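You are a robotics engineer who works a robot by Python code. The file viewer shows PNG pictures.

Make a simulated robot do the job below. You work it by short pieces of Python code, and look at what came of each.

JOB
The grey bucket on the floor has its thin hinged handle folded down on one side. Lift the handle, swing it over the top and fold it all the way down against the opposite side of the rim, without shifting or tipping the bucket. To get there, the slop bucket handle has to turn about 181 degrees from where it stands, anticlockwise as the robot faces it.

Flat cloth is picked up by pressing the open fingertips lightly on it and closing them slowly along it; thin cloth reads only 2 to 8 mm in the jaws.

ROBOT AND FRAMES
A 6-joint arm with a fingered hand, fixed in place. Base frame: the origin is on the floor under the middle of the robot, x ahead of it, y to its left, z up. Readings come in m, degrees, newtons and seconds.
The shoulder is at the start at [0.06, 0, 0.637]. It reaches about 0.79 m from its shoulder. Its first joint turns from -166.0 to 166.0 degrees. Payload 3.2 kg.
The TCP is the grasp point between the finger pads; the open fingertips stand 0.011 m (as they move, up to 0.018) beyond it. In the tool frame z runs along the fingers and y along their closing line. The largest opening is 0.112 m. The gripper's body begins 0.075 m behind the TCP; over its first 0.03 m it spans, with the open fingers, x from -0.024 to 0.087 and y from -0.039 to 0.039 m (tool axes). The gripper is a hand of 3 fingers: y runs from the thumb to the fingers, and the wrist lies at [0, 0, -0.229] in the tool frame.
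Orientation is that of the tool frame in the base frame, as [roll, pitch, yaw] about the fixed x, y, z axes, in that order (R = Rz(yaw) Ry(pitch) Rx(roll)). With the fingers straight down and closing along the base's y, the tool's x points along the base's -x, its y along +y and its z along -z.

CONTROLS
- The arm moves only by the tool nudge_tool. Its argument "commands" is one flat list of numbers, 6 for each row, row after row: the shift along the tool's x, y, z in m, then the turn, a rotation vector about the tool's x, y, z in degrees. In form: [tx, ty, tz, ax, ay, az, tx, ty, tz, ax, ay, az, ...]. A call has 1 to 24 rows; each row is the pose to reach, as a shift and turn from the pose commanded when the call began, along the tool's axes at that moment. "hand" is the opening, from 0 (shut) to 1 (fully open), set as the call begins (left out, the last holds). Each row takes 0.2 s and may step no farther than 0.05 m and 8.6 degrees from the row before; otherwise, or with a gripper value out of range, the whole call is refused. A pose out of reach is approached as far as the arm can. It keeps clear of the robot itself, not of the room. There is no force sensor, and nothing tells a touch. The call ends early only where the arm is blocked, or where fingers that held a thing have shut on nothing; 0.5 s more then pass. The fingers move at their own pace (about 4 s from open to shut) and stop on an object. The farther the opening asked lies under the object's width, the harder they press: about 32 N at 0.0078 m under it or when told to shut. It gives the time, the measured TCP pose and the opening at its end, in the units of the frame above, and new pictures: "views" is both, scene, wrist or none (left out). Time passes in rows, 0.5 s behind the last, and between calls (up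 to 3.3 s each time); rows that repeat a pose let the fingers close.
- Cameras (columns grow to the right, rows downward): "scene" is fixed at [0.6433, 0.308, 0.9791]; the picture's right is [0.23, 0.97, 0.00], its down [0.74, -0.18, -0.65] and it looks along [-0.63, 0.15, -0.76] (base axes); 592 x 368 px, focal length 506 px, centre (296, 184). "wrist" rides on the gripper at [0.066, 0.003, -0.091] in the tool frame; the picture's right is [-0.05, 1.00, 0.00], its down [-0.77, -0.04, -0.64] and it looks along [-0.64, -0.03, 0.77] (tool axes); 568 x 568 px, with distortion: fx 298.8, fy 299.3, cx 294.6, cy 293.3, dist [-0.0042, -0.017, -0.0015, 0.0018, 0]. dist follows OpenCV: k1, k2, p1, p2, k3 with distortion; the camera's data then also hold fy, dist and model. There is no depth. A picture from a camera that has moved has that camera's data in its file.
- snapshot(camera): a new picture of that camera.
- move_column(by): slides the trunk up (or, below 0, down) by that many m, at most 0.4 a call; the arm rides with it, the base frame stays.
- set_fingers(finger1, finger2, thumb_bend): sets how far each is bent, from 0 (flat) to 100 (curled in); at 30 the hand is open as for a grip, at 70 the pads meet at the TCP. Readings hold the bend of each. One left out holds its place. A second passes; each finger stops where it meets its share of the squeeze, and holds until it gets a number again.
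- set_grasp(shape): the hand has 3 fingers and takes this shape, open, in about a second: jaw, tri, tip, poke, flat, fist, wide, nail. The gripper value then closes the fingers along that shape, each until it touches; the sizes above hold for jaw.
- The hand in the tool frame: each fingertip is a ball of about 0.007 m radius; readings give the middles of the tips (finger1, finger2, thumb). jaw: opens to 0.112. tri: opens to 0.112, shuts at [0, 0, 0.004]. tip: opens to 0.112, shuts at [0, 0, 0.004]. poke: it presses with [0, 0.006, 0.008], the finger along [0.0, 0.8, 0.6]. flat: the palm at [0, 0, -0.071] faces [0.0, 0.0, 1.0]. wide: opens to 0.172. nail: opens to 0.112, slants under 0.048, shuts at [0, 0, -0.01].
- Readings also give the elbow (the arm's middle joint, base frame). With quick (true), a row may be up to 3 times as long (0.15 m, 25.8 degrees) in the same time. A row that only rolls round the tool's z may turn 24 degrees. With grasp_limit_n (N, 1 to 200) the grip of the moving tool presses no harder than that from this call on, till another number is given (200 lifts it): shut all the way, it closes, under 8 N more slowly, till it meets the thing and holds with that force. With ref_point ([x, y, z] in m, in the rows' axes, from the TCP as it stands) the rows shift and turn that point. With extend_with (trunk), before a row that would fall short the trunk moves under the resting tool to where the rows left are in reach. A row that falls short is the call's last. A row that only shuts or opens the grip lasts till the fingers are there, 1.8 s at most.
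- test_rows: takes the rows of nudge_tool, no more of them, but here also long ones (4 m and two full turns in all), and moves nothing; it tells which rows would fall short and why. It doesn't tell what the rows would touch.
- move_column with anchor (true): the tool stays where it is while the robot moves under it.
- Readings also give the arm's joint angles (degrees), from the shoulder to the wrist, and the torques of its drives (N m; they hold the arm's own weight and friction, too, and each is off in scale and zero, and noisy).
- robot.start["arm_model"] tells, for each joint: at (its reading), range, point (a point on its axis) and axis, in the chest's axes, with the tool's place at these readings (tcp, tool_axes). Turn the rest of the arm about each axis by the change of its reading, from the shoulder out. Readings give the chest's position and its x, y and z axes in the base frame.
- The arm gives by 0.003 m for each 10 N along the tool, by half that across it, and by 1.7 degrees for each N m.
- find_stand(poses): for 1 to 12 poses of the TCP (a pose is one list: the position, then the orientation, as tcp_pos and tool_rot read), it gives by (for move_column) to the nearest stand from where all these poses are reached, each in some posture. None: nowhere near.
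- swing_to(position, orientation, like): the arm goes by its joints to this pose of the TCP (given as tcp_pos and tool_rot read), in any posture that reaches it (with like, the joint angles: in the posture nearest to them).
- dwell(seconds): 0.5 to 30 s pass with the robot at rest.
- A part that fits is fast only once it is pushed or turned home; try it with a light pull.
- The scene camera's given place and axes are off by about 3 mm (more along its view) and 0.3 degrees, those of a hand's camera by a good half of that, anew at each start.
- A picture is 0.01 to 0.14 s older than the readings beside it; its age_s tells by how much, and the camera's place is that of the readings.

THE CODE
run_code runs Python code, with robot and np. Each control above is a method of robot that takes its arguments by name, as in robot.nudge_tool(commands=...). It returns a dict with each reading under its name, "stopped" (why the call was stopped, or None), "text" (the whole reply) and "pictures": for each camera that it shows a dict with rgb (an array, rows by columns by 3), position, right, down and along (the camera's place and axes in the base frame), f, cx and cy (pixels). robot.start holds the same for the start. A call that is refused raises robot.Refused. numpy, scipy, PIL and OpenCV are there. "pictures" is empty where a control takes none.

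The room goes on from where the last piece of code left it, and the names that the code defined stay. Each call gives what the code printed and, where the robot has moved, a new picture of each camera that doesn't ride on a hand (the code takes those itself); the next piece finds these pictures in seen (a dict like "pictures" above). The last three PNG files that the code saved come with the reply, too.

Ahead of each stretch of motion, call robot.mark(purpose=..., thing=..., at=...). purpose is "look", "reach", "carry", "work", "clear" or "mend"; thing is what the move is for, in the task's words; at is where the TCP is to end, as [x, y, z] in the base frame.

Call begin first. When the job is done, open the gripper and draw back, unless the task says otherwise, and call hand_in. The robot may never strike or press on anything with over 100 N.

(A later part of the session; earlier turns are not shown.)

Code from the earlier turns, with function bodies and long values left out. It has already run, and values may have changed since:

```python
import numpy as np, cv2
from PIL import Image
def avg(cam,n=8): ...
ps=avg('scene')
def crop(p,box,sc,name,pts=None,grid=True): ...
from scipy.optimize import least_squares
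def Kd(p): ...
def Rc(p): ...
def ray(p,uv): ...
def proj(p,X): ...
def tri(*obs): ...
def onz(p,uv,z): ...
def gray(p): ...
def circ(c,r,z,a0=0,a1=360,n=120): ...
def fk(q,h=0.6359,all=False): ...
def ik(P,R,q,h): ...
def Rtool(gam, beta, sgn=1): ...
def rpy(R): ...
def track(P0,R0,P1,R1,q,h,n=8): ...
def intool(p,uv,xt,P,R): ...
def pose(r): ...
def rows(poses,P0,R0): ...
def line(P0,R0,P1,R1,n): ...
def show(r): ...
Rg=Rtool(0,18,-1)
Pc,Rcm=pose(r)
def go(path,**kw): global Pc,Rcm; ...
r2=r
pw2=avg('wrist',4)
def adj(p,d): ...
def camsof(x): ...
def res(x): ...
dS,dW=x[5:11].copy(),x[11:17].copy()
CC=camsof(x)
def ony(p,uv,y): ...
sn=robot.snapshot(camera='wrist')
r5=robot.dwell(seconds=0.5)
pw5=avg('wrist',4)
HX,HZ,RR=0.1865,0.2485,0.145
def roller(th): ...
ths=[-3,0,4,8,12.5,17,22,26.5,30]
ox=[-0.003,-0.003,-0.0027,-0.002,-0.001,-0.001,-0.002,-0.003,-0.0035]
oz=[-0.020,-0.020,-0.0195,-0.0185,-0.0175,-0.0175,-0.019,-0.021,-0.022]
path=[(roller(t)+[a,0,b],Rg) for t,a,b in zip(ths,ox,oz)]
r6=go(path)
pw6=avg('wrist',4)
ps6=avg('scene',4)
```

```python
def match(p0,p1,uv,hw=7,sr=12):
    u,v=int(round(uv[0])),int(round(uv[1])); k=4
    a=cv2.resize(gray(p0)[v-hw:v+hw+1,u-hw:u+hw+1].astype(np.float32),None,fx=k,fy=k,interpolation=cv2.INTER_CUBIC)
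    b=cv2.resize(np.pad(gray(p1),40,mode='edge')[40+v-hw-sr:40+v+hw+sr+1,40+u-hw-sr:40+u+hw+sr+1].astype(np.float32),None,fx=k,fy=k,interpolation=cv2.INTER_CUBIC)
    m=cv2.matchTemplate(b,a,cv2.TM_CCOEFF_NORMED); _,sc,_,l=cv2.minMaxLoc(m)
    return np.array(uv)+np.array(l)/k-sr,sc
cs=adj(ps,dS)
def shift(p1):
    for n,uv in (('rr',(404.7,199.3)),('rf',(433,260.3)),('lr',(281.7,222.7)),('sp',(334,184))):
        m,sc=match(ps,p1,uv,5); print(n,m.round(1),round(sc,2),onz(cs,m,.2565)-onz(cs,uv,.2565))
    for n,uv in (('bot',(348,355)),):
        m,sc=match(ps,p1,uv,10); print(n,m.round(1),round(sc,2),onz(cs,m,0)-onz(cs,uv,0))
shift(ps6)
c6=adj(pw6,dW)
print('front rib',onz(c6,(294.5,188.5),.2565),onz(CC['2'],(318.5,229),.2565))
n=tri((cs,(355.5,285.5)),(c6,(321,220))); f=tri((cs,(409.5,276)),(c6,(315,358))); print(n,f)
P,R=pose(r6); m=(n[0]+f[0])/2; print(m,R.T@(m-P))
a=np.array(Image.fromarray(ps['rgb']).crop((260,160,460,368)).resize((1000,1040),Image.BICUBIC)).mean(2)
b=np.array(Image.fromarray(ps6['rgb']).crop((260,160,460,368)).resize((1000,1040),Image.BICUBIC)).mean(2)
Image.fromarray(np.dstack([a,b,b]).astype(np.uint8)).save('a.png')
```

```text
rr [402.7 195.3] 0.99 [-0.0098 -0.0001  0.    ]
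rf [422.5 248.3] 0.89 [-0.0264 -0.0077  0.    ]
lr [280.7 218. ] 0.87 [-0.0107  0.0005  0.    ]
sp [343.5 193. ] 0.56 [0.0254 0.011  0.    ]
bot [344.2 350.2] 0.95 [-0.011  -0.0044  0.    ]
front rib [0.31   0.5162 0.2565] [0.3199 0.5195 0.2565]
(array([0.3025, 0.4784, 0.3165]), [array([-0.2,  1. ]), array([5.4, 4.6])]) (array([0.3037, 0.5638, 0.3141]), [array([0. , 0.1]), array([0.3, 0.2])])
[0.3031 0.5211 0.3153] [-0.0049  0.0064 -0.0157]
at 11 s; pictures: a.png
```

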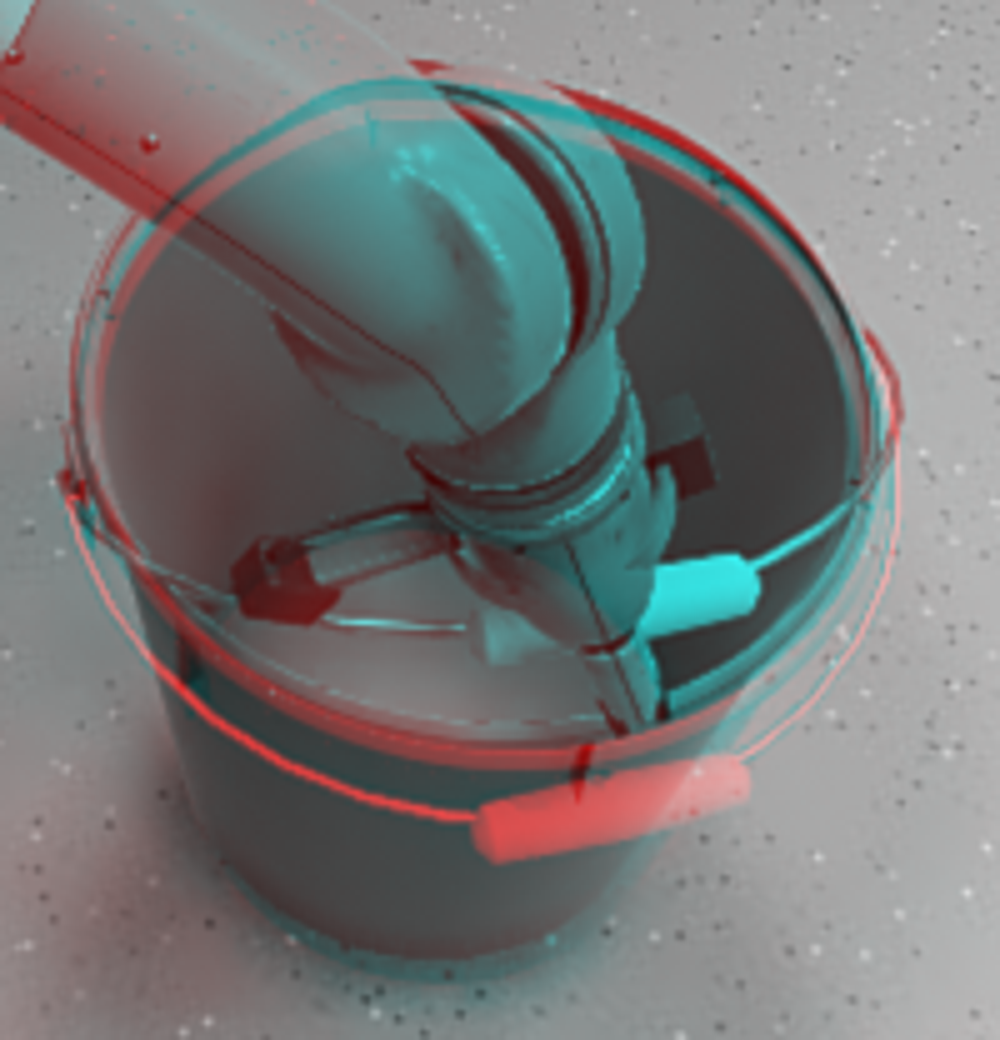

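```python
HX=0.1765
ne=ony(c6,(321,220),0.478); print('near end',ne)
th0=28.5; u=np.array([-0.476,0,-0.879]); base=Pc-roller(th0); print(base)
ths=[31,35,40,46,52,58.5,65,71.5,77,81]
ss=[0.0008,0.0018,0.003,0.0042,0.005,0.0048,0.003,0.000,-0.003,-0.005]
path=[(roller(t)+base-k*u,Rg) for t,k in zip(ths,ss)]
print(np.array([p for p,_ in path]))
rest=[(roller(t)+[0,0,-0.026],Rg) for t in (100,120,140,160,180)]
t=robot.test_rows(commands=rows(path+rest,Pc,Rcm)); print(t['text'])
if 'every row is in reach' in t['text']:
    robot.mark(purpose='work',thing='bucket handle',at=list(map(float,path[-1][0])))
    r7=go(path)
    pw7=avg('wrist',4); ps7=avg('scene',4); shift(ps7)
    crop(pw7,(0,0,568,568),2,'a.png',grid=False)
    crop(ps7,(250,100,470,365),4,'b.png')
```

```text
near end [0.3036 0.478  0.3155]
[ 0.0046  0.     -0.0187]
[[0.3058 0.521  0.3052]
 [0.3008 0.521  0.3146]
 [0.2936 0.521  0.3257]
 [0.2839 0.521  0.3378]
 [0.2728 0.521  0.3485]
 [0.2592 0.521  0.3577]
 [0.2439 0.521  0.3639]
 [0.2272 0.521  0.3673]
 [0.2123 0.521  0.3685]
 [0.2014 0.521  0.3686]]
every row is in reach
fingertips at the last pose, as now bent (base frame): [[0.0, 0.513, 0.216], [0.001, 0.532, 0.222], [0.036, 0.522, 0.221]]
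stopped None
t 13.9
tcp_pos [0.2022, 0.5189, 0.3696]
tool_rot [180.0, 18.0, -90.1]
width 0.0253
bend [52.0, 52.0, 70.0]
fingertips [[0.0096, 0.0319, 0.0042], [-0.0101, 0.031, 0.0037], [0.0, -0.008, 0.0043]]
joint angles [-72.5, 46.0, 0.0, 78.7, -3.0, 44.6, -124.9]
joint torques [1.04, -9.77, -0.42, -4.06, 0.09, -0.2, 0.15]
chest position [0.0008, 0.0006, 0.5288]
err [ 0.0008 -0.0021  0.001 ] [-0.   0.  -0.1]
rr [413.4 204.8] 0.81 [0.0159 0.0108 0.    ]
rf [430.5 255.6] 0.88 [-0.0097 -0.0003  0.    ]
lr [280.7 218. ] 0.91 [-0.0107  0.0005  0.    ]
sp [324.5 183.8] 0.7 [-0.0048 -0.0173 -0.    ]
bot [344.2 350. ] 0.95 [-0.0115 -0.0042  0.    ]
at 14 s; pictures: scene, a.png, b.png
```

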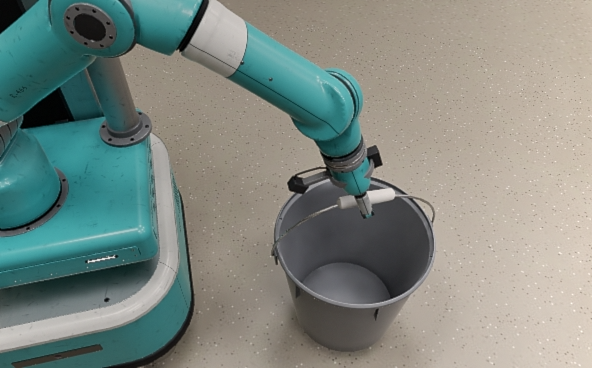

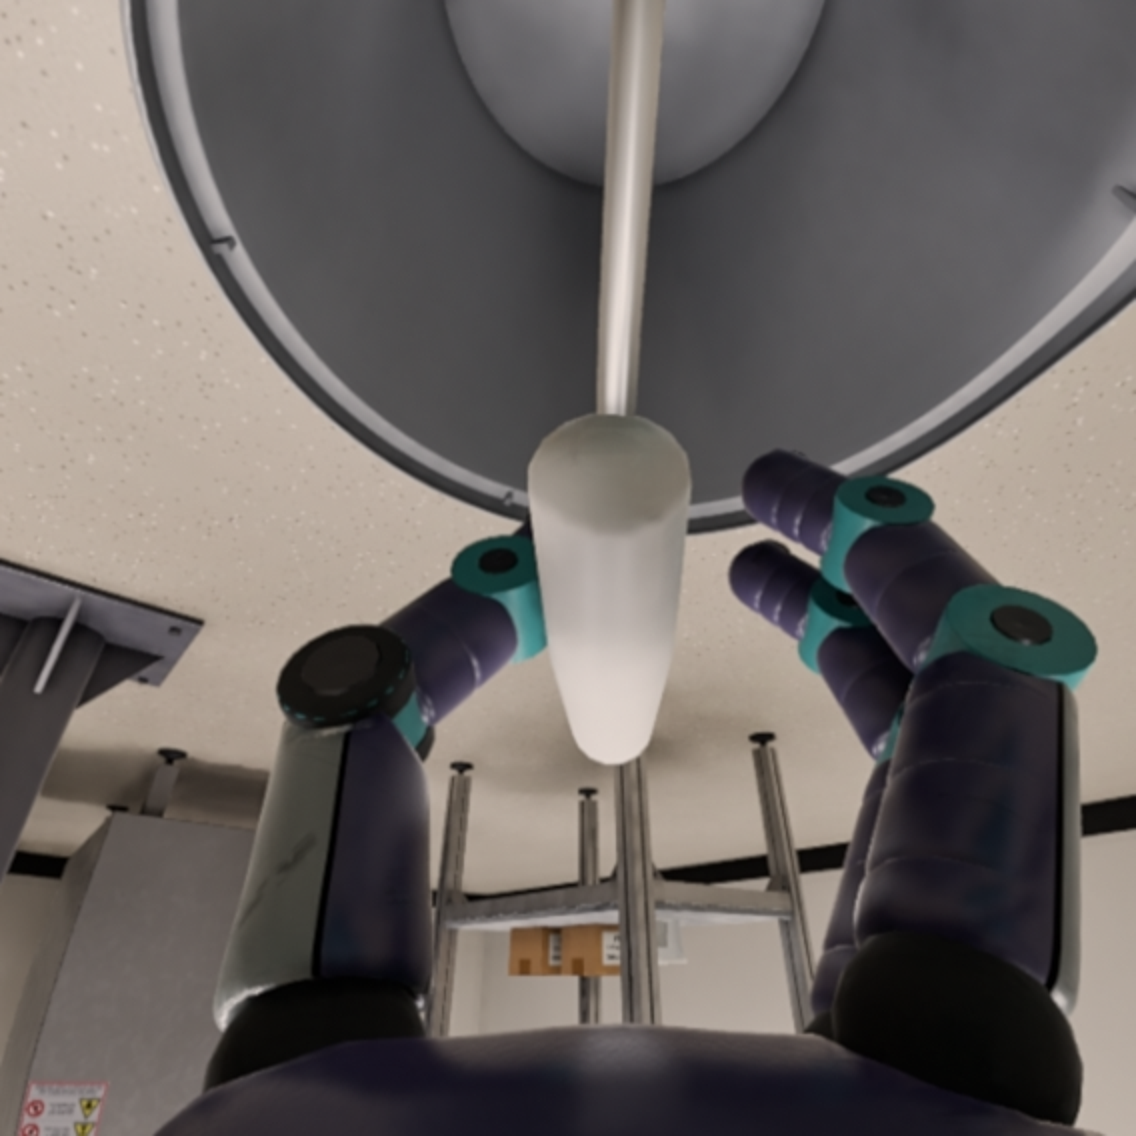

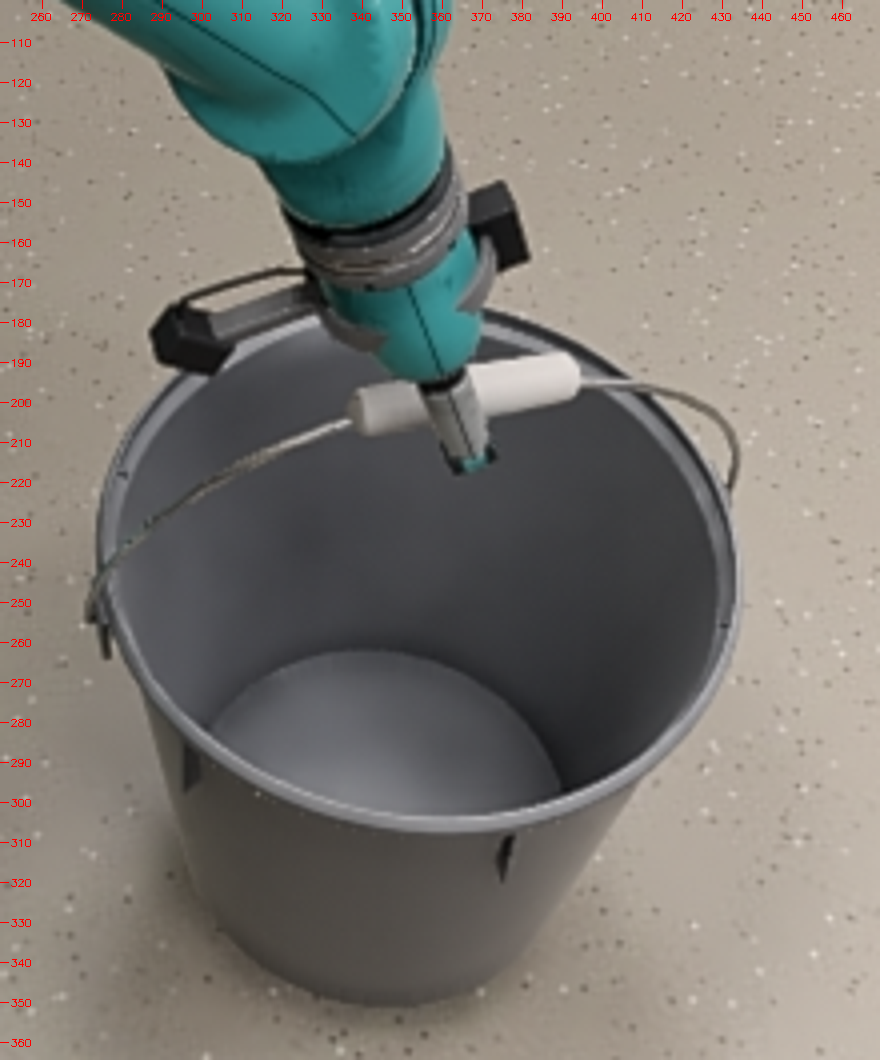

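```python
c7=adj(pw7,dW)
n=tri((cs,(339.5,202.7)),(c7,(304.5,237))); f=tri((cs,(392.5,193)),(c7,(306.5,365))); print(n,f)
N=[ony(adj(pw5,dW),(293.5,246),0.478)-[0.010,0,0],ony(c6,(321,220),0.478),ony(c7,(304.5,237),0.478)]
print(np.array(N))
S=least_squares(lambda x:[np.hypot(p[0]-x[0],p[2]-x[1])-x[2] for p in N],[.176,.248,.145]); print(S.x)
for p in N: print(np.hypot(p[0]-0.176,p[2]-HZ),np.degrees(np.arctan2(p[2]-HZ,p[0]-.176)))
print('ribs',onz(c7,(113,120.5),.2565),onz(c7,(254,249),.2565),onz(c7,(562,97),.2555))
```

```text
(array([0.2   , 0.48  , 0.3894]), [array([-0.,  0.]), array([0.2, 0.3])]) (array([0.2008, 0.5639, 0.3893]), [array([ 0., -0.]), array([0.1, 0. ])])
[[0.3201 0.478  0.2413]
 [0.3036 0.478  0.3155]
 [0.2001 0.478  0.3912]]
[0.1747 0.248  0.1455]
0.14426649859209698 -2.8417038213027515
0.1441330360529121 27.707428333726074
0.1447560953832545 80.416898008229
ribs [0.308  0.5171 0.2565] [0.2441 0.6344 0.2565] [0.0506 0.5174 0.2555]
at 14 s; pictures: none, as the robot has not moved
```

```python
HX,HZ=0.1757,0.248
ths=[83.5,87,92,98,104,110,116,122,128,134,139,142]
path=[(roller(t)+[0.002*max(0,1-(i+1)/3)-0.0005,0,-0.0235-0.0015*min(1,i/3)],Rg) for i,t in enumerate(ths)]
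robot.mark(purpose='work',thing='bucket handle',at=list(map(float,path[-1][0])))
r8=go(path,hand=0.08)
pw8=avg('wrist',4); ps8=avg('scene',4); shift(ps8)
crop(pw8,(0,0,568,568),2,'a.png',grid=False)
crop(ps8,(240,80,460,365),4,'b.png')
```

```text
stopped None
t 16.8
tcp_pos [0.0613, 0.5217, 0.3125]
tool_rot [179.9, 18.0, -90.2]
width 0.0077
bend [67.0, 67.0, 68.0]
fingertips [[0.0105, 0.0114, 0.0049], [-0.0103, 0.0107, 0.0051], [-0.0003, -0.0116, 0.0041]]
joint angles [-89.6, 49.2, 0.0, 87.4, -7.2, 29.5, -98.0]
joint torques [0.45, -9.86, -0.78, -3.7, -0.01, -0.33, 0.19]
chest position [0.0008, 0.0007, 0.5288]
err [0.0004 0.0007 0.0002] [ 0.0002  0.0951 -0.1691]
rr [402.7 195.3] 0.99 [-0.0098 -0.0001  0.    ]
rf [430.5 255.6] 0.89 [-0.0097 -0.0003  0.    ]
lr [280.7 218. ] 0.77 [-0.0107  0.0005  0.    ]
sp [346.  180.5] 0.77 [-0.0031  0.0247  0.    ]
bot [344.2 350. ] 0.95 [-0.0115 -0.0042  0.    ]
at 17 s; pictures: scene, a.png, b.png
```

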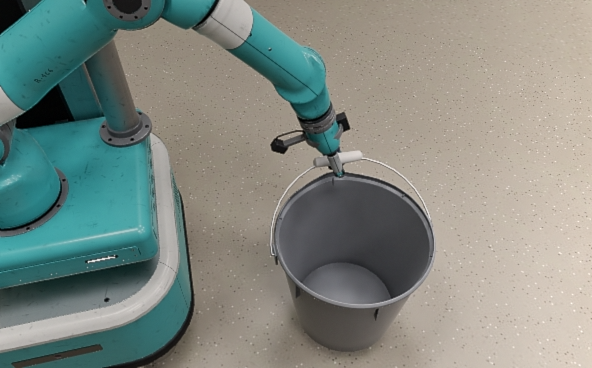

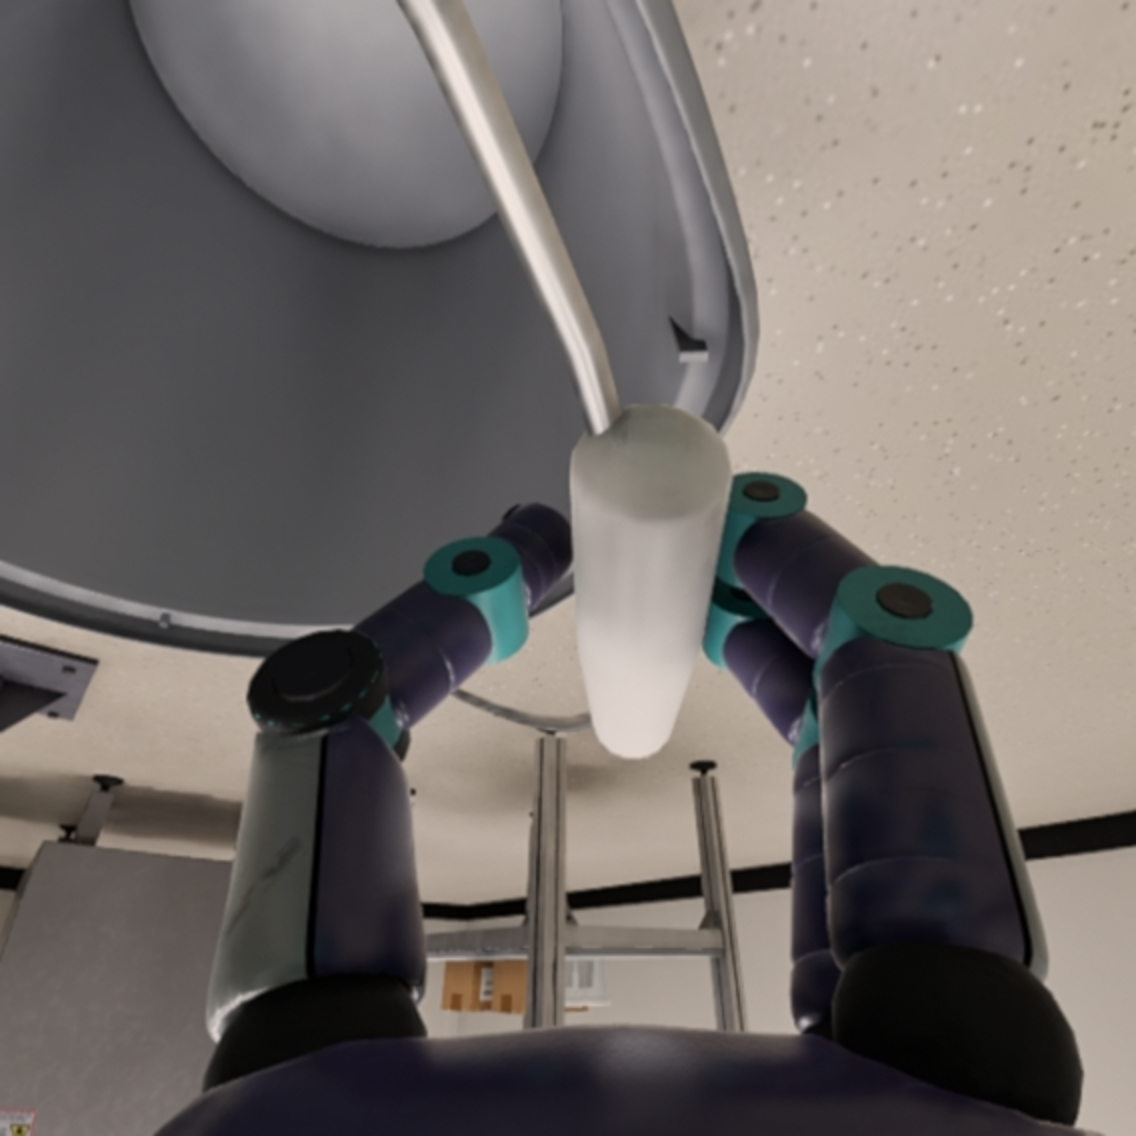

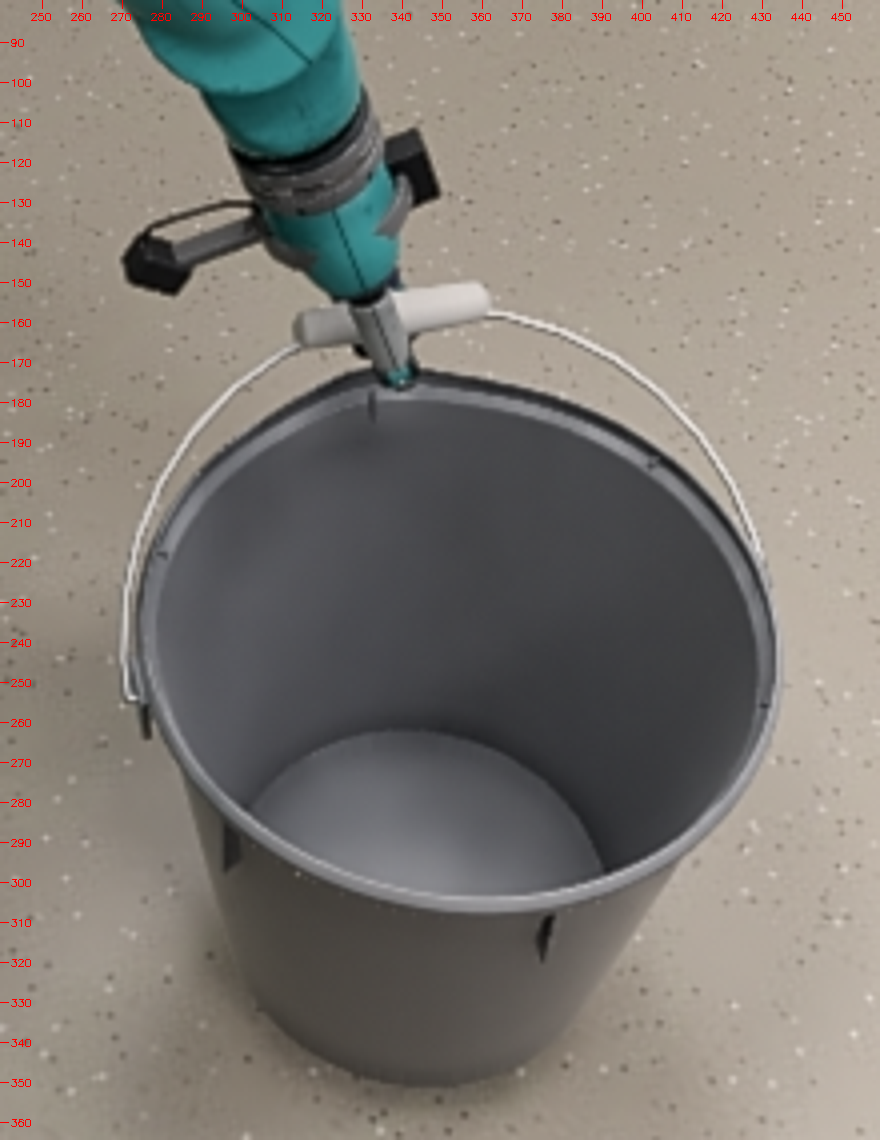

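```python
c8=adj(pw8,dW); P,R=pose(r8)
ne=ony(c8,(325,231),0.478); fe=ony(c8,(317.5,362),0.562); m=(ne+fe)/2
print(ne,fe,'tool',R.T@(m-P),'theta',np.degrees(np.arctan2(m[2]-HZ,m[0]-HX)),np.hypot(m[2]-HZ,m[0]-HX))
print('tips',np.array(r8['fingertips'])@R.T+P)
print('spout rib',tri((c8,(346,177)),(cs,(332.7,180))))
for uv in [(336,0),(352,50),(367,100),(376,135),(379.5,160),(378,182),(372,200),(362,215)]:
    print(uv,onz(c8,uv,0.258),onz(c8,uv,0.264))
# outline from the first wrist views, moved by the bucket's shift
for uv in [(400,74.5),(420,65.5),(435,62),(445,61.5),(460,63.5),(480,73),(500,85)]:
    print(uv,onz(CC['1'],uv,0.259)-[0.010,0,0])
crop(pw8,(270,0,430,340),3,'a.png')
```

```text
[0.0564 0.478  0.3318] [0.0564 0.562  0.3298] tool [-0.004   0.0049 -0.0179] theta 145.2339808957912 0.14520997324489696
tips [[0.0499 0.5133 0.3046]
 [0.0506 0.5331 0.3109]
 [0.0729 0.5232 0.3087]]
spout rib (array([0.0393, 0.5242, 0.2514]), [array([-0.7, -1.5]), array([ 0.2, -0.4])])
(336, 0) [0.0487 0.4594 0.258 ] [0.0494 0.4581 0.264 ]
(352, 50) [0.0428 0.4722 0.258 ] [0.0437 0.4701 0.264 ]
(367, 100) [0.0356 0.4878 0.258 ] [0.0369 0.485  0.264 ]
(376, 135) [0.0299 0.5012 0.258 ] [0.0315 0.4977 0.264 ]
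(379.5, 160) [0.0264 0.5124 0.258 ] [0.0282 0.5084 0.264 ]
(378, 182) [0.0249 0.5237 0.258 ] [0.0268 0.5191 0.264 ]
(372, 200) [0.026  0.5341 0.258 ] [0.0278 0.5289 0.264 ]
(362, 215) [0.0295 0.5436 0.258 ] [0.0311 0.538  0.264 ]
(400, 74.5) [0.0351 0.4978 0.259 ]
(420, 65.5) [0.0309 0.5095 0.259 ]
(435, 62) [0.0294 0.5184 0.259 ]
(445, 61.5) [0.0293 0.5246 0.259 ]
(460, 63.5) [0.0306 0.5343 0.259 ]
(480, 73) [0.0358 0.5484 0.259 ]
(500, 85) [0.0426 0.5636 0.259 ]
at 17 s; pictures: a.png
```

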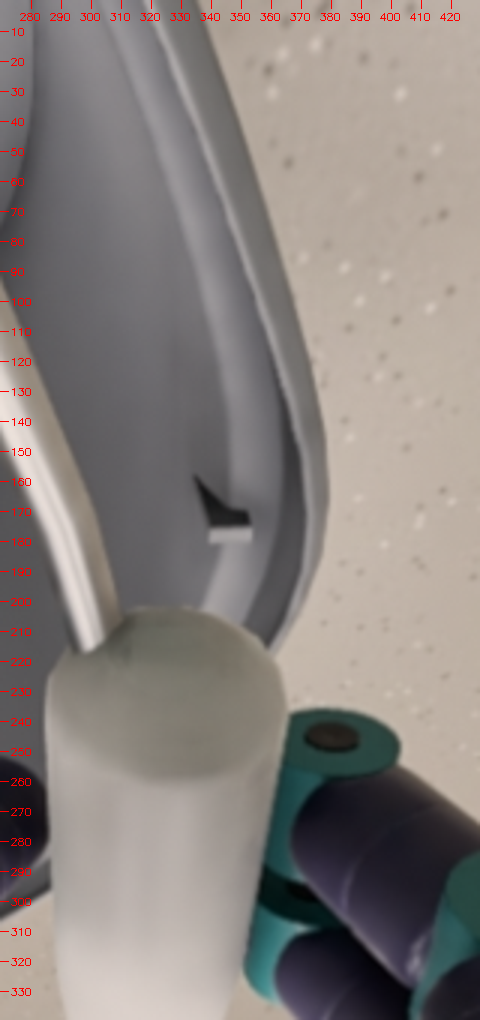

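```python
for lab,c in (('raw',pw8),('adj',c8)):
    for n,uv,xt in (('f1 DIP',(380.5,245.5),0.018),('f1 PIP',(452,300),0.019),('f2 DIP',(369,297),-0.002),('th DIP',(235.5,281),0.008),('th PIP',(155.5,334),0.011)):
        print(lab,n,intool(c,uv,xt,P,R))
def ball(X,r,p,n=40):
    o=p['position']; d=X-o; d/=np.linalg.norm(d); a=np.cross(d,[1,0,0]); a/=np.linalg.norm(a); b=np.cross(d,a); t=np.linspace(0,2*np.pi,n)
    return proj(p,X+r*(np.outer(np.cos(t),a)+np.outer(np.sin(t),b)))
P2,R2=pose(r2); tips2=np.array(r2['fingertips'])@R2.T+P2
crop(pw2,(170,200,450,330),4,'a.png',[(ball(t,.007,pw2),(255,255,0)) for t in tips2]+[(ball(t,.007,CC['2']),(255,0,0)) for t in tips2])
tips8=np.array(r8['fingertips'])@R.T+P
crop(pw8,(200,190,450,390),4,'b.png',[(ball(t,.007,pw8),(255,255,0)) for t in tips8])
print(robot.test_rows(commands=rows([(np.array([0.04,0.523,0.285]),Rtool(0,0,-1)),(np.array([0.028,0.523,0.225]),Rtool(0,0,-1))],Pc,Rcm))['text'])
```

```text
raw f1 DIP [ 0.018   0.0263 -0.0069]
raw f1 PIP [ 0.019   0.0371 -0.0354]
raw f2 DIP [-0.002   0.0245 -0.0086]
raw th DIP [ 0.008  -0.0218 -0.0095]
raw th PIP [ 0.011  -0.0388 -0.0359]
adj f1 DIP [ 0.018   0.0235 -0.0091]
adj f1 PIP [ 0.019   0.0337 -0.0359]
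adj f2 DIP [-0.002   0.0223 -0.0093]
adj th DIP [ 0.008  -0.0219 -0.0108]
adj th PIP [ 0.011  -0.0379 -0.036 ]
every row is in reach
fingertips at the last pose, as now bent (base frame): [[0.018, 0.513, 0.22], [0.018, 0.533, 0.221], [0.041, 0.523, 0.221]]
at 17 s; pictures: scene, a.png, b.png
```

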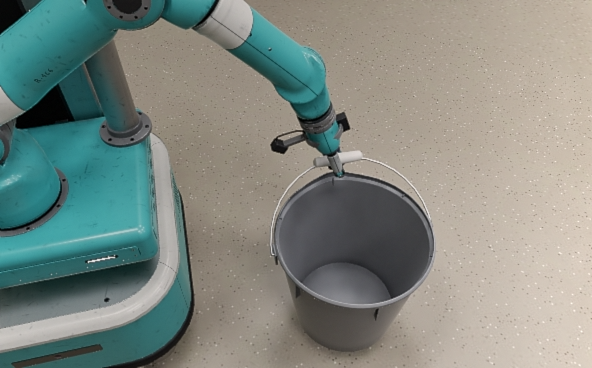

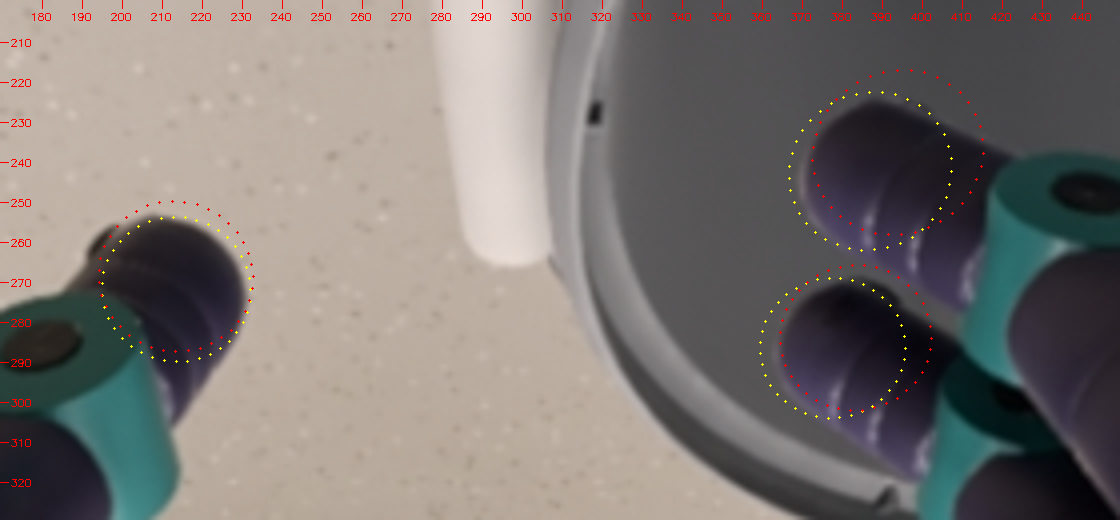

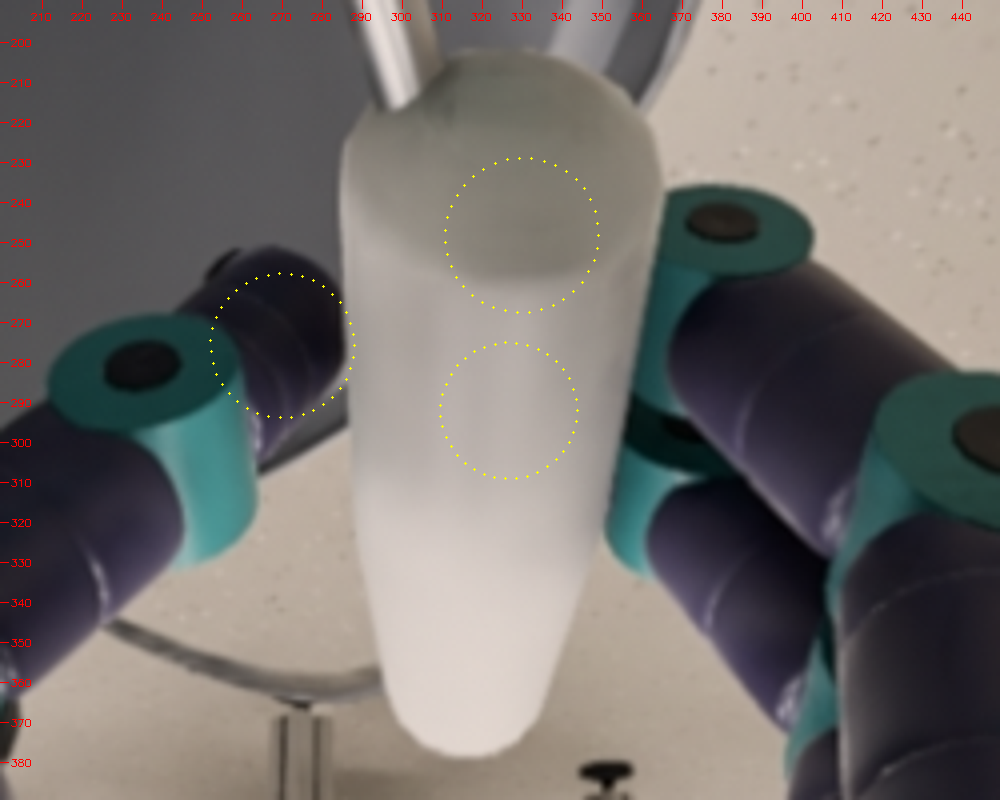

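```python
ths=[147.5,151,155.5,160,164,167.5,170.5,173,175.5,178,180,181.5]
dxs=[0.006,0.0068,0.0083,0.0105,0.013,0.0146,0.015,0.0148,0.0143,0.0138,0.0135,0.0135]
bet=[16.5,13,9,5,2,0,0,0,0,0,0,0]
path=[]
for t,dx,b in zip(ths,dxs,bet):
    dz=(0.0175-dx*0.766)/0.643 if dx<0.0134 else np.sqrt(0.0175**2-dx**2)
    tip=roller(t)-[dx,0,dz]; tip[1]=0.533; Rr=Rtool(0,b,-1)
    path.append((tip-Rr@np.array([-0.0103,0.011,0.005])-[0.0004,0.0007,0.0002],Rr))
print(Pc); print(np.array([p for p,_ in path]))
t=robot.test_rows(commands=rows(path,Pc,Rcm)); print(t['text'])
if 'every row is in reach' in t['text']:
    robot.mark(purpose='work',thing='bucket handle',at=list(map(float,path[-1][0])))
    r=robot.set_fingers(thumb_bend=48); print(r['bend'],r['fingertips'])
    if min(r['bend'][:2])>=65:
        r9=go(path)
        pw9=avg('wrist',4); ps9=avg('scene',4); shift(ps9)
        crop(pw9,(0,0,568,568),2,'a.png',grid=False)
        crop(ps9,(240,80,460,365),4,'b.png')
```

```text
[0.0609 0.521  0.3123]
[[0.058  0.521  0.3075]
 [0.0527 0.5211 0.3015]
 [0.0461 0.5213 0.2939]
 [0.0395 0.5216 0.2868]
 [0.0339 0.5218 0.2807]
 [0.0301 0.522  0.2745]
 [0.0283 0.522  0.2677]
 [0.0276 0.522  0.2611]
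 [0.0274 0.522  0.2541]
 [0.0276 0.522  0.2471]
 [0.0278 0.522  0.2417]
 [0.0278 0.522  0.2379]]
every row is in reach
fingertips at the last pose, as now bent (base frame): [[0.018, 0.512, 0.233], [0.018, 0.532, 0.234], [0.041, 0.522, 0.234]]
[67.0, 67.0, 56.0] [[0.0105, 0.0114, 0.0049], [-0.0103, 0.0107, 0.0051], [-0.0002, -0.0301, 0.0057]]
stopped None
t 20.7
tcp_pos [0.0283, 0.5211, 0.2388]
tool_rot [-180.0, -0.1, -90.2]
width 0.0355
bend [66.0, 66.0, 49.0]
fingertips [[0.0103, 0.0118, 0.0047], [-0.0094, 0.0116, 0.0047], [-0.0005, -0.0381, 0.0043]]
joint angles [-93.4, 71.0, 0.0, 54.8, -17.2, 63.5, -103.6]
joint torques [0.78, -11.54, -0.53, -3.84, -0.16, -0.22, 0.18]
chest position [0.0008, 0.0007, 0.5288]
err [ 0.0005 -0.0009  0.0009] [-0.1     0.0002 -0.2   ]
rr [403.2 196. ] 0.99 [-0.0079  0.0002  0.    ]
rf [431.  255.6] 0.88 [-0.0095  0.0005  0.    ]
lr [280.7 218.7] 0.9 [-0.0091  0.0002  0.    ]
sp [325.5 182.8] 0.75 [-0.0068 -0.0148  0.    ]
bot [341.8 351. ] 0.95 [-0.0107 -0.0097  0.    ]
at 21 s; pictures: scene, a.png, b.png
```

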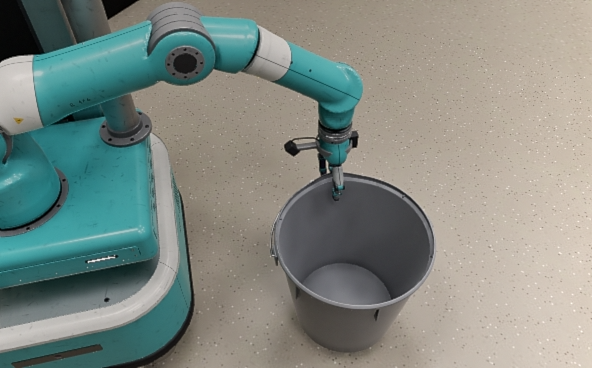

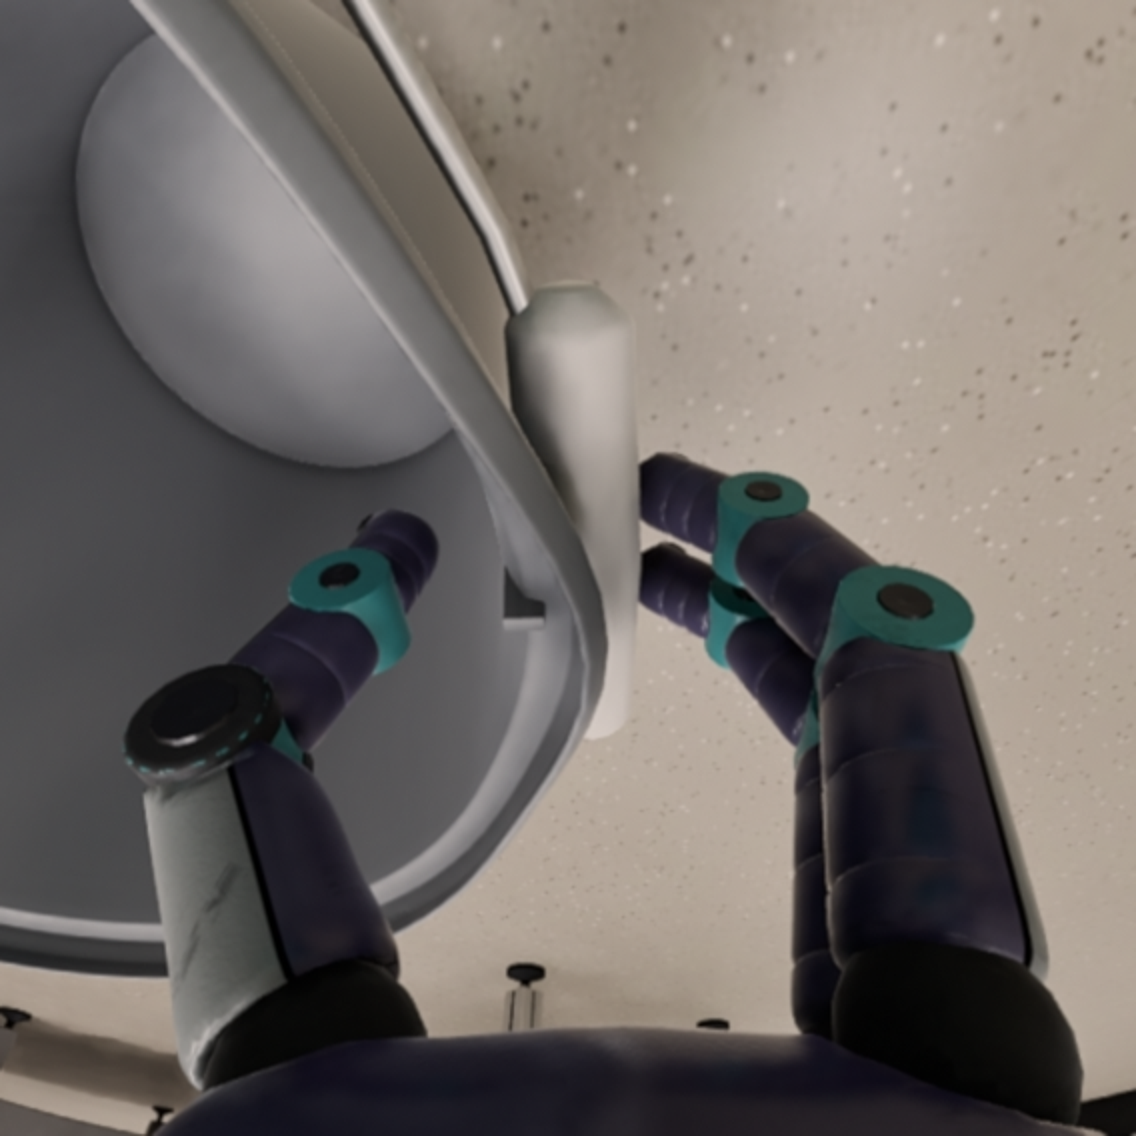

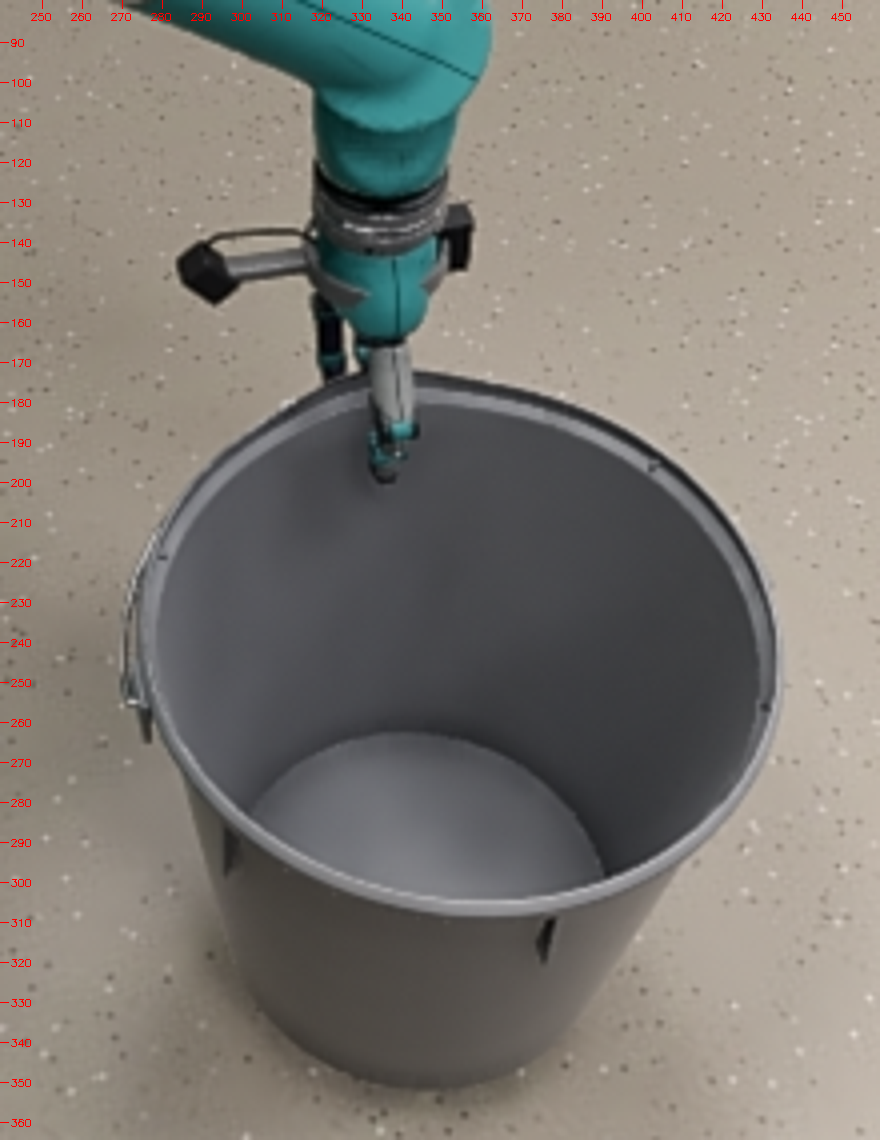

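```python
c9=adj(pw9,dW); P,R=pose(r9); HX=0.177
ne=ony(c9,(285.5,157),0.478); fe=ony(c9,(298,358),0.562); m=(ne+fe)/2
print(ne,fe,'tool',R.T@(m-P),'theta',np.degrees(np.arctan2(m[2]-HZ,m[0]-HX))%360,np.hypot(m[2]-HZ,m[0]-HX))
print('wire entry',ony(c9,(259,153),0.4786))
print('tips',np.array(r9['fingertips'])@R.T+P)
print('lip',ony(c9,(303.5,322),0.522))
crop(pw9,(220,110,400,390),4,'a.png')
```

```text
[0.0315 0.478  0.2509] [0.032 0.562 0.244] tool [ 0.0011 -0.0035 -0.0087] theta 180.2087716313111 0.14524917388879385
wire entry [0.0386 0.4786 0.2437]
tips [[0.0165 0.5108 0.2341]
 [0.0167 0.5305 0.2341]
 [0.0664 0.5215 0.2345]]
lip [0.0288 0.522  0.2622]
at 21 s; pictures: a.png
```

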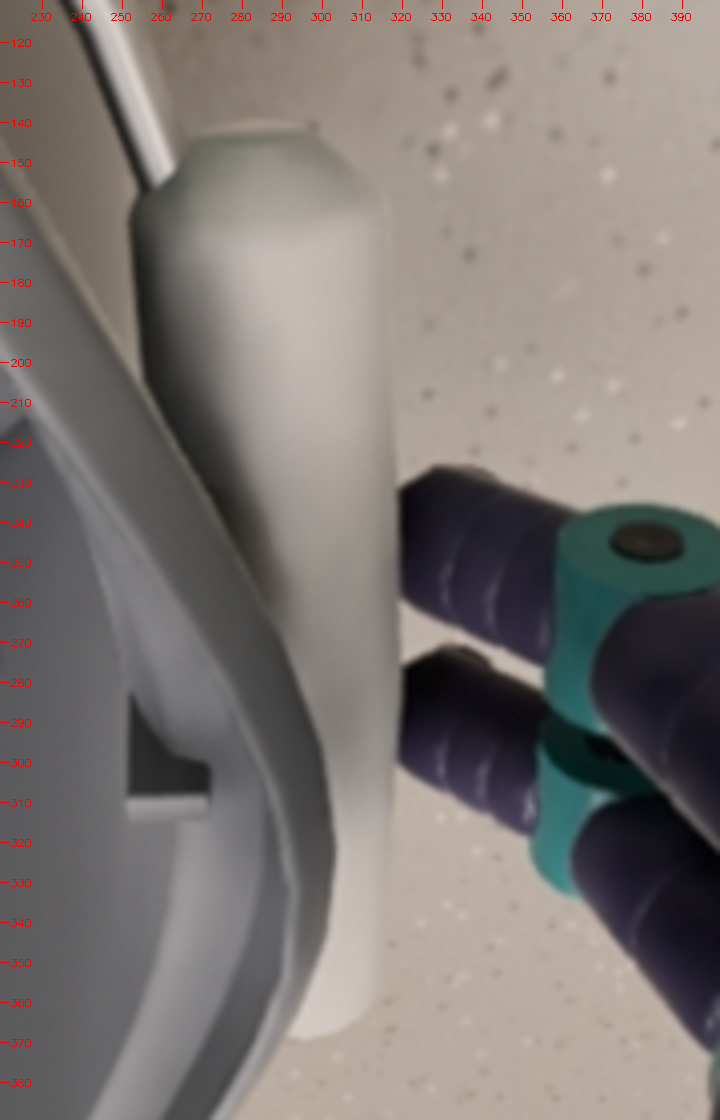

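```python
Pm=Pc+[0.0105,0,0]
robot.mark(purpose='mend',thing='bucket',at=list(map(float,Pm)))
r10=go(line(Pc,Rcm,Pm,Rcm,4))
pw10=avg('wrist',4); ps10=avg('scene',4); shift(ps10)
crop(pw10,(0,0,568,568),2,'a.png',grid=False)
def overlay(p1,name):
    a=np.array(Image.fromarray(ps['rgb']).crop((260,160,460,368)).resize((1000,1040),Image.BICUBIC)).mean(2)
    b=np.array(Image.fromarray(p1['rgb']).crop((260,160,460,368)).resize((1000,1040),Image.BICUBIC)).mean(2)
    Image.fromarray(np.dstack([a,b,b]).astype(np.uint8)).save(name)
overlay(ps10,'b.png')
```

```text
stopped None
t 21.8
tcp_pos [0.0389, 0.5228, 0.2384]
tool_rot [180.0, 0.0, -90.1]
width 0.0355
bend [66.0, 66.0, 49.0]
fingertips [[0.0103, 0.0118, 0.0047], [-0.0094, 0.0116, 0.0047], [-0.0005, -0.0381, 0.0043]]
joint angles [-92.3, 71.3, 0.0, 54.2, -17.3, 63.8, -104.9]
joint torques [1.09, -11.45, -0.68, -4.23, -0.24, -0.16, 0.23]
chest position [0.0008, 0.0007, 0.5288]
err [0.0006 0.0008 0.0005] [ 0.   0.  -0.1]
rr [405.4 200. ] 0.98 [ 0.002   0.0007 -0.    ]
rf [433.2 261.6] 0.9 [ 0.0024 -0.0006  0.    ]
lr [282.2 223. ] 0.88 [0.0007 0.0007 0.    ]
sp [323.8 188.2] 0.69 [ 0.0056 -0.0217 -0.    ]
bot [348.  355.2] 0.98 [ 0.0005 -0.0002  0.    ]
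at 22 s; pictures: scene, a.png, b.png
```

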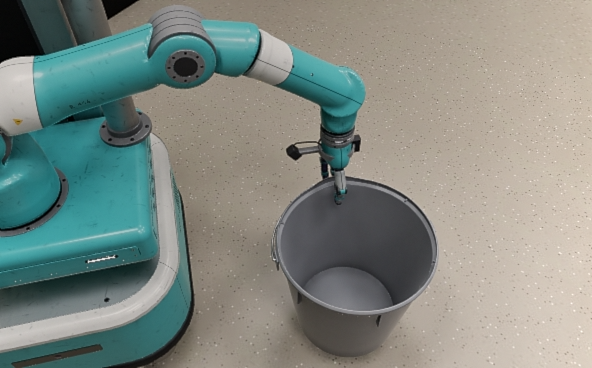

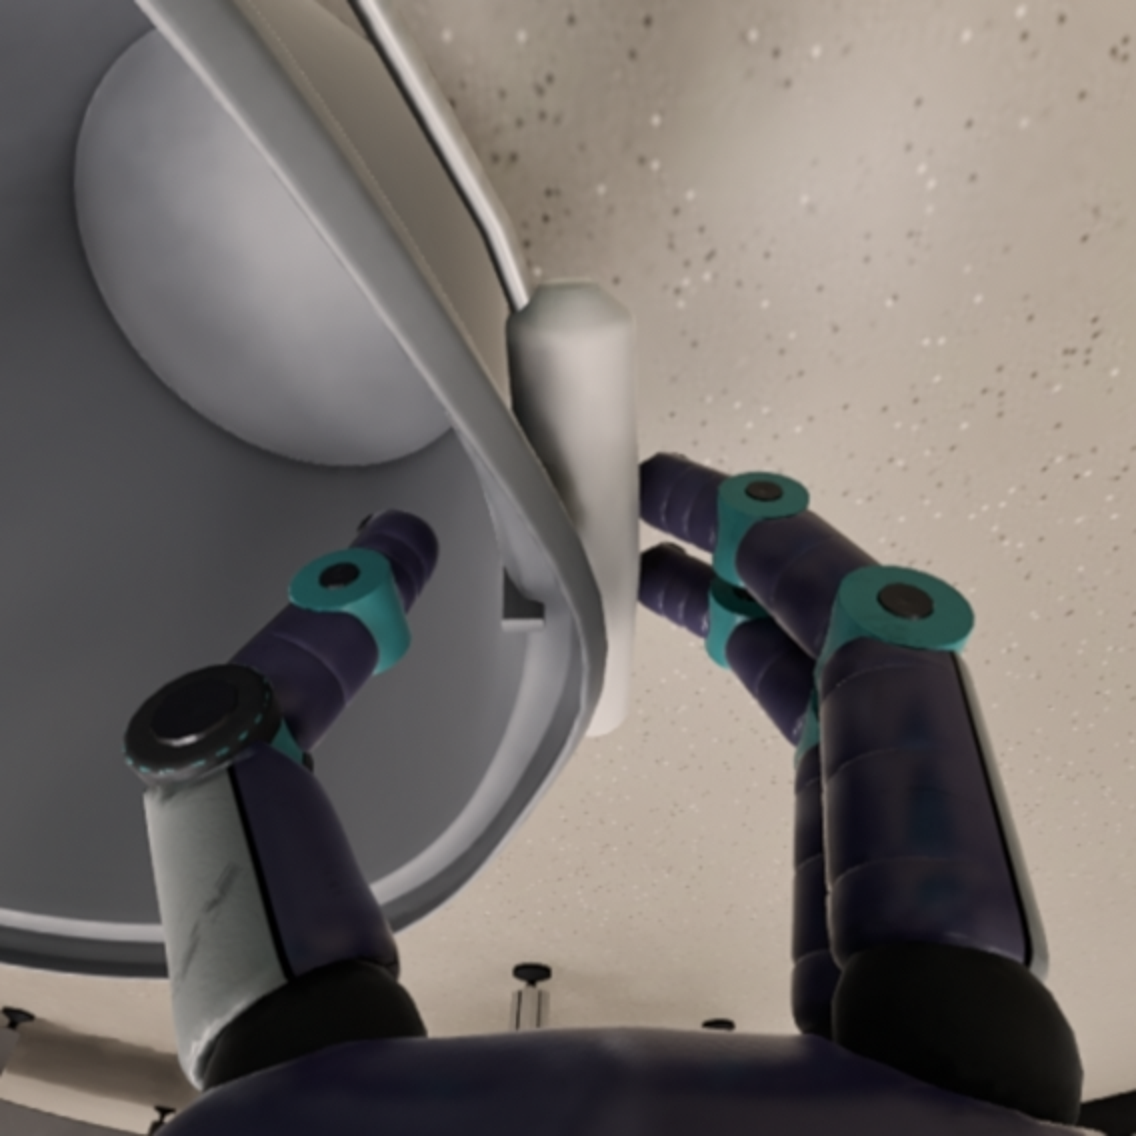

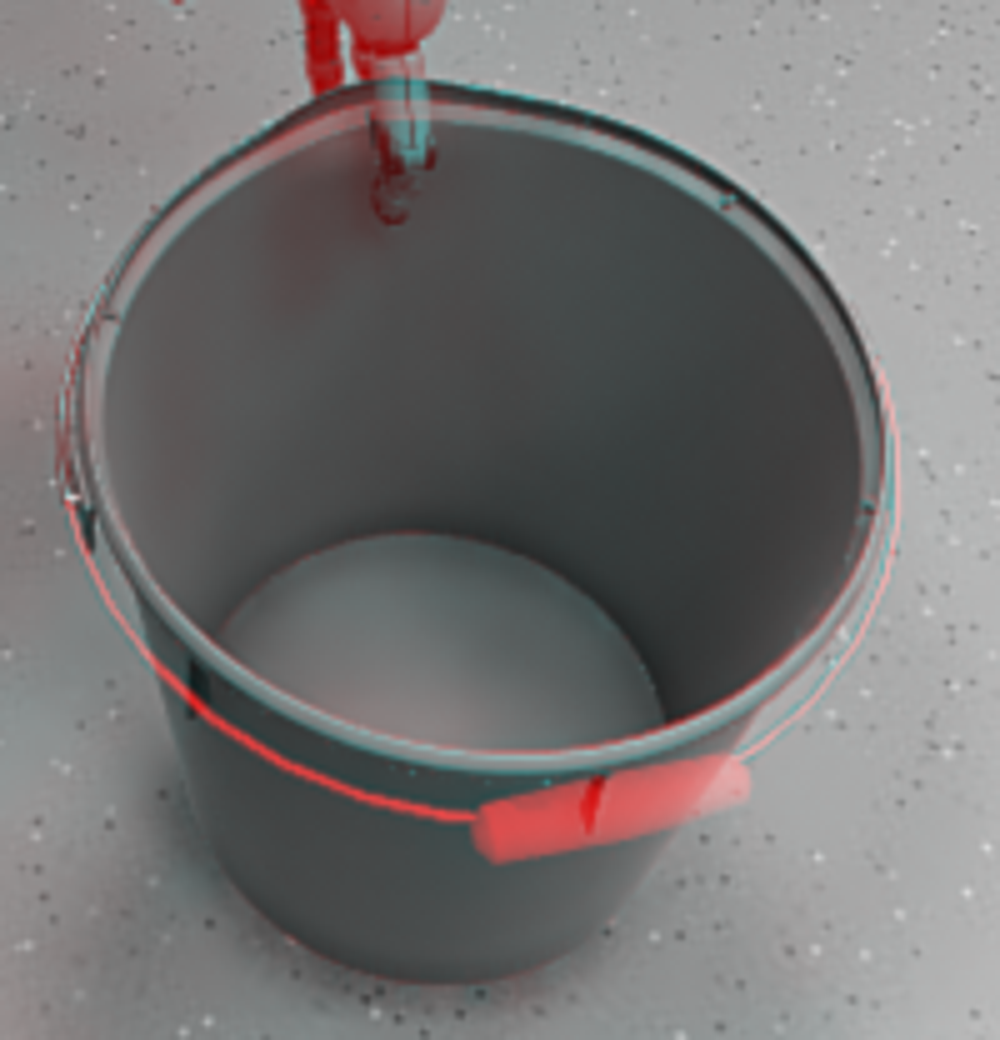

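```python
offs=[(-0.001,0,0),(-0.0025,0,0),(-0.004,0,0.001),(-0.005,0,0.005),(-0.005,-0.001,0.016),(-0.005,-0.003,0.035),(-0.005,-0.008,0.06),(-0.005,-0.016,0.088),(-0.005,-0.025,0.113),(-0.005,-0.033,0.132),(-0.005,-0.038,0.144),(-0.005,-0.04,0.15)]
path=[(Pc+o,Rcm) for o in offs]
robot.mark(purpose='clear',thing='bucket handle',at=list(map(float,path[-1][0])))
r11=go(path,hand=1.0)
pw11=avg('wrist',4); ps11=avg('scene',4); shift(ps11)
crop(pw11,(0,0,568,568),2,'a.png',grid=False)
crop(pw11,(230,100,350,260),6,'c.png')
overlay(ps11,'b.png')
```

```text
stopped None
t 24.7
tcp_pos [0.0349, 0.4819, 0.3884]
tool_rot [-180.0, -0.1, -90.3]
width 0.1116
bend [30.0, 30.0, 26.0]
fingertips [[0.0096, 0.063, 0.0042], [-0.0104, 0.0628, 0.0047], [0.0011, -0.0642, 0.0041]]
joint angles [-93.1, 45.8, 0.0, 72.3, -20.3, 72.8, -106.9]
joint torques [0.74, -9.7, -0.46, -4.37, -0.14, -0.04, 0.13]
chest position [0.0008, 0.0006, 0.5288]
err [ 0.0016 -0.0001  0.0005] [-0.1     0.0003 -0.3   ]
rr [405.4 200. ] 0.98 [ 0.002   0.0007 -0.    ]
rf [433.5 261.3] 0.89 [0.002 0.    0.   ]
lr [282.2 223. ] 0.91 [0.0007 0.0007 0.    ]
sp [334.8 184.5] 0.94 [0.0015 0.001  0.    ]
bot [348.  355.2] 0.98 [ 0.0005 -0.0002  0.    ]
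at 25 s; pictures: scene, a.png, c.png, b.png
```

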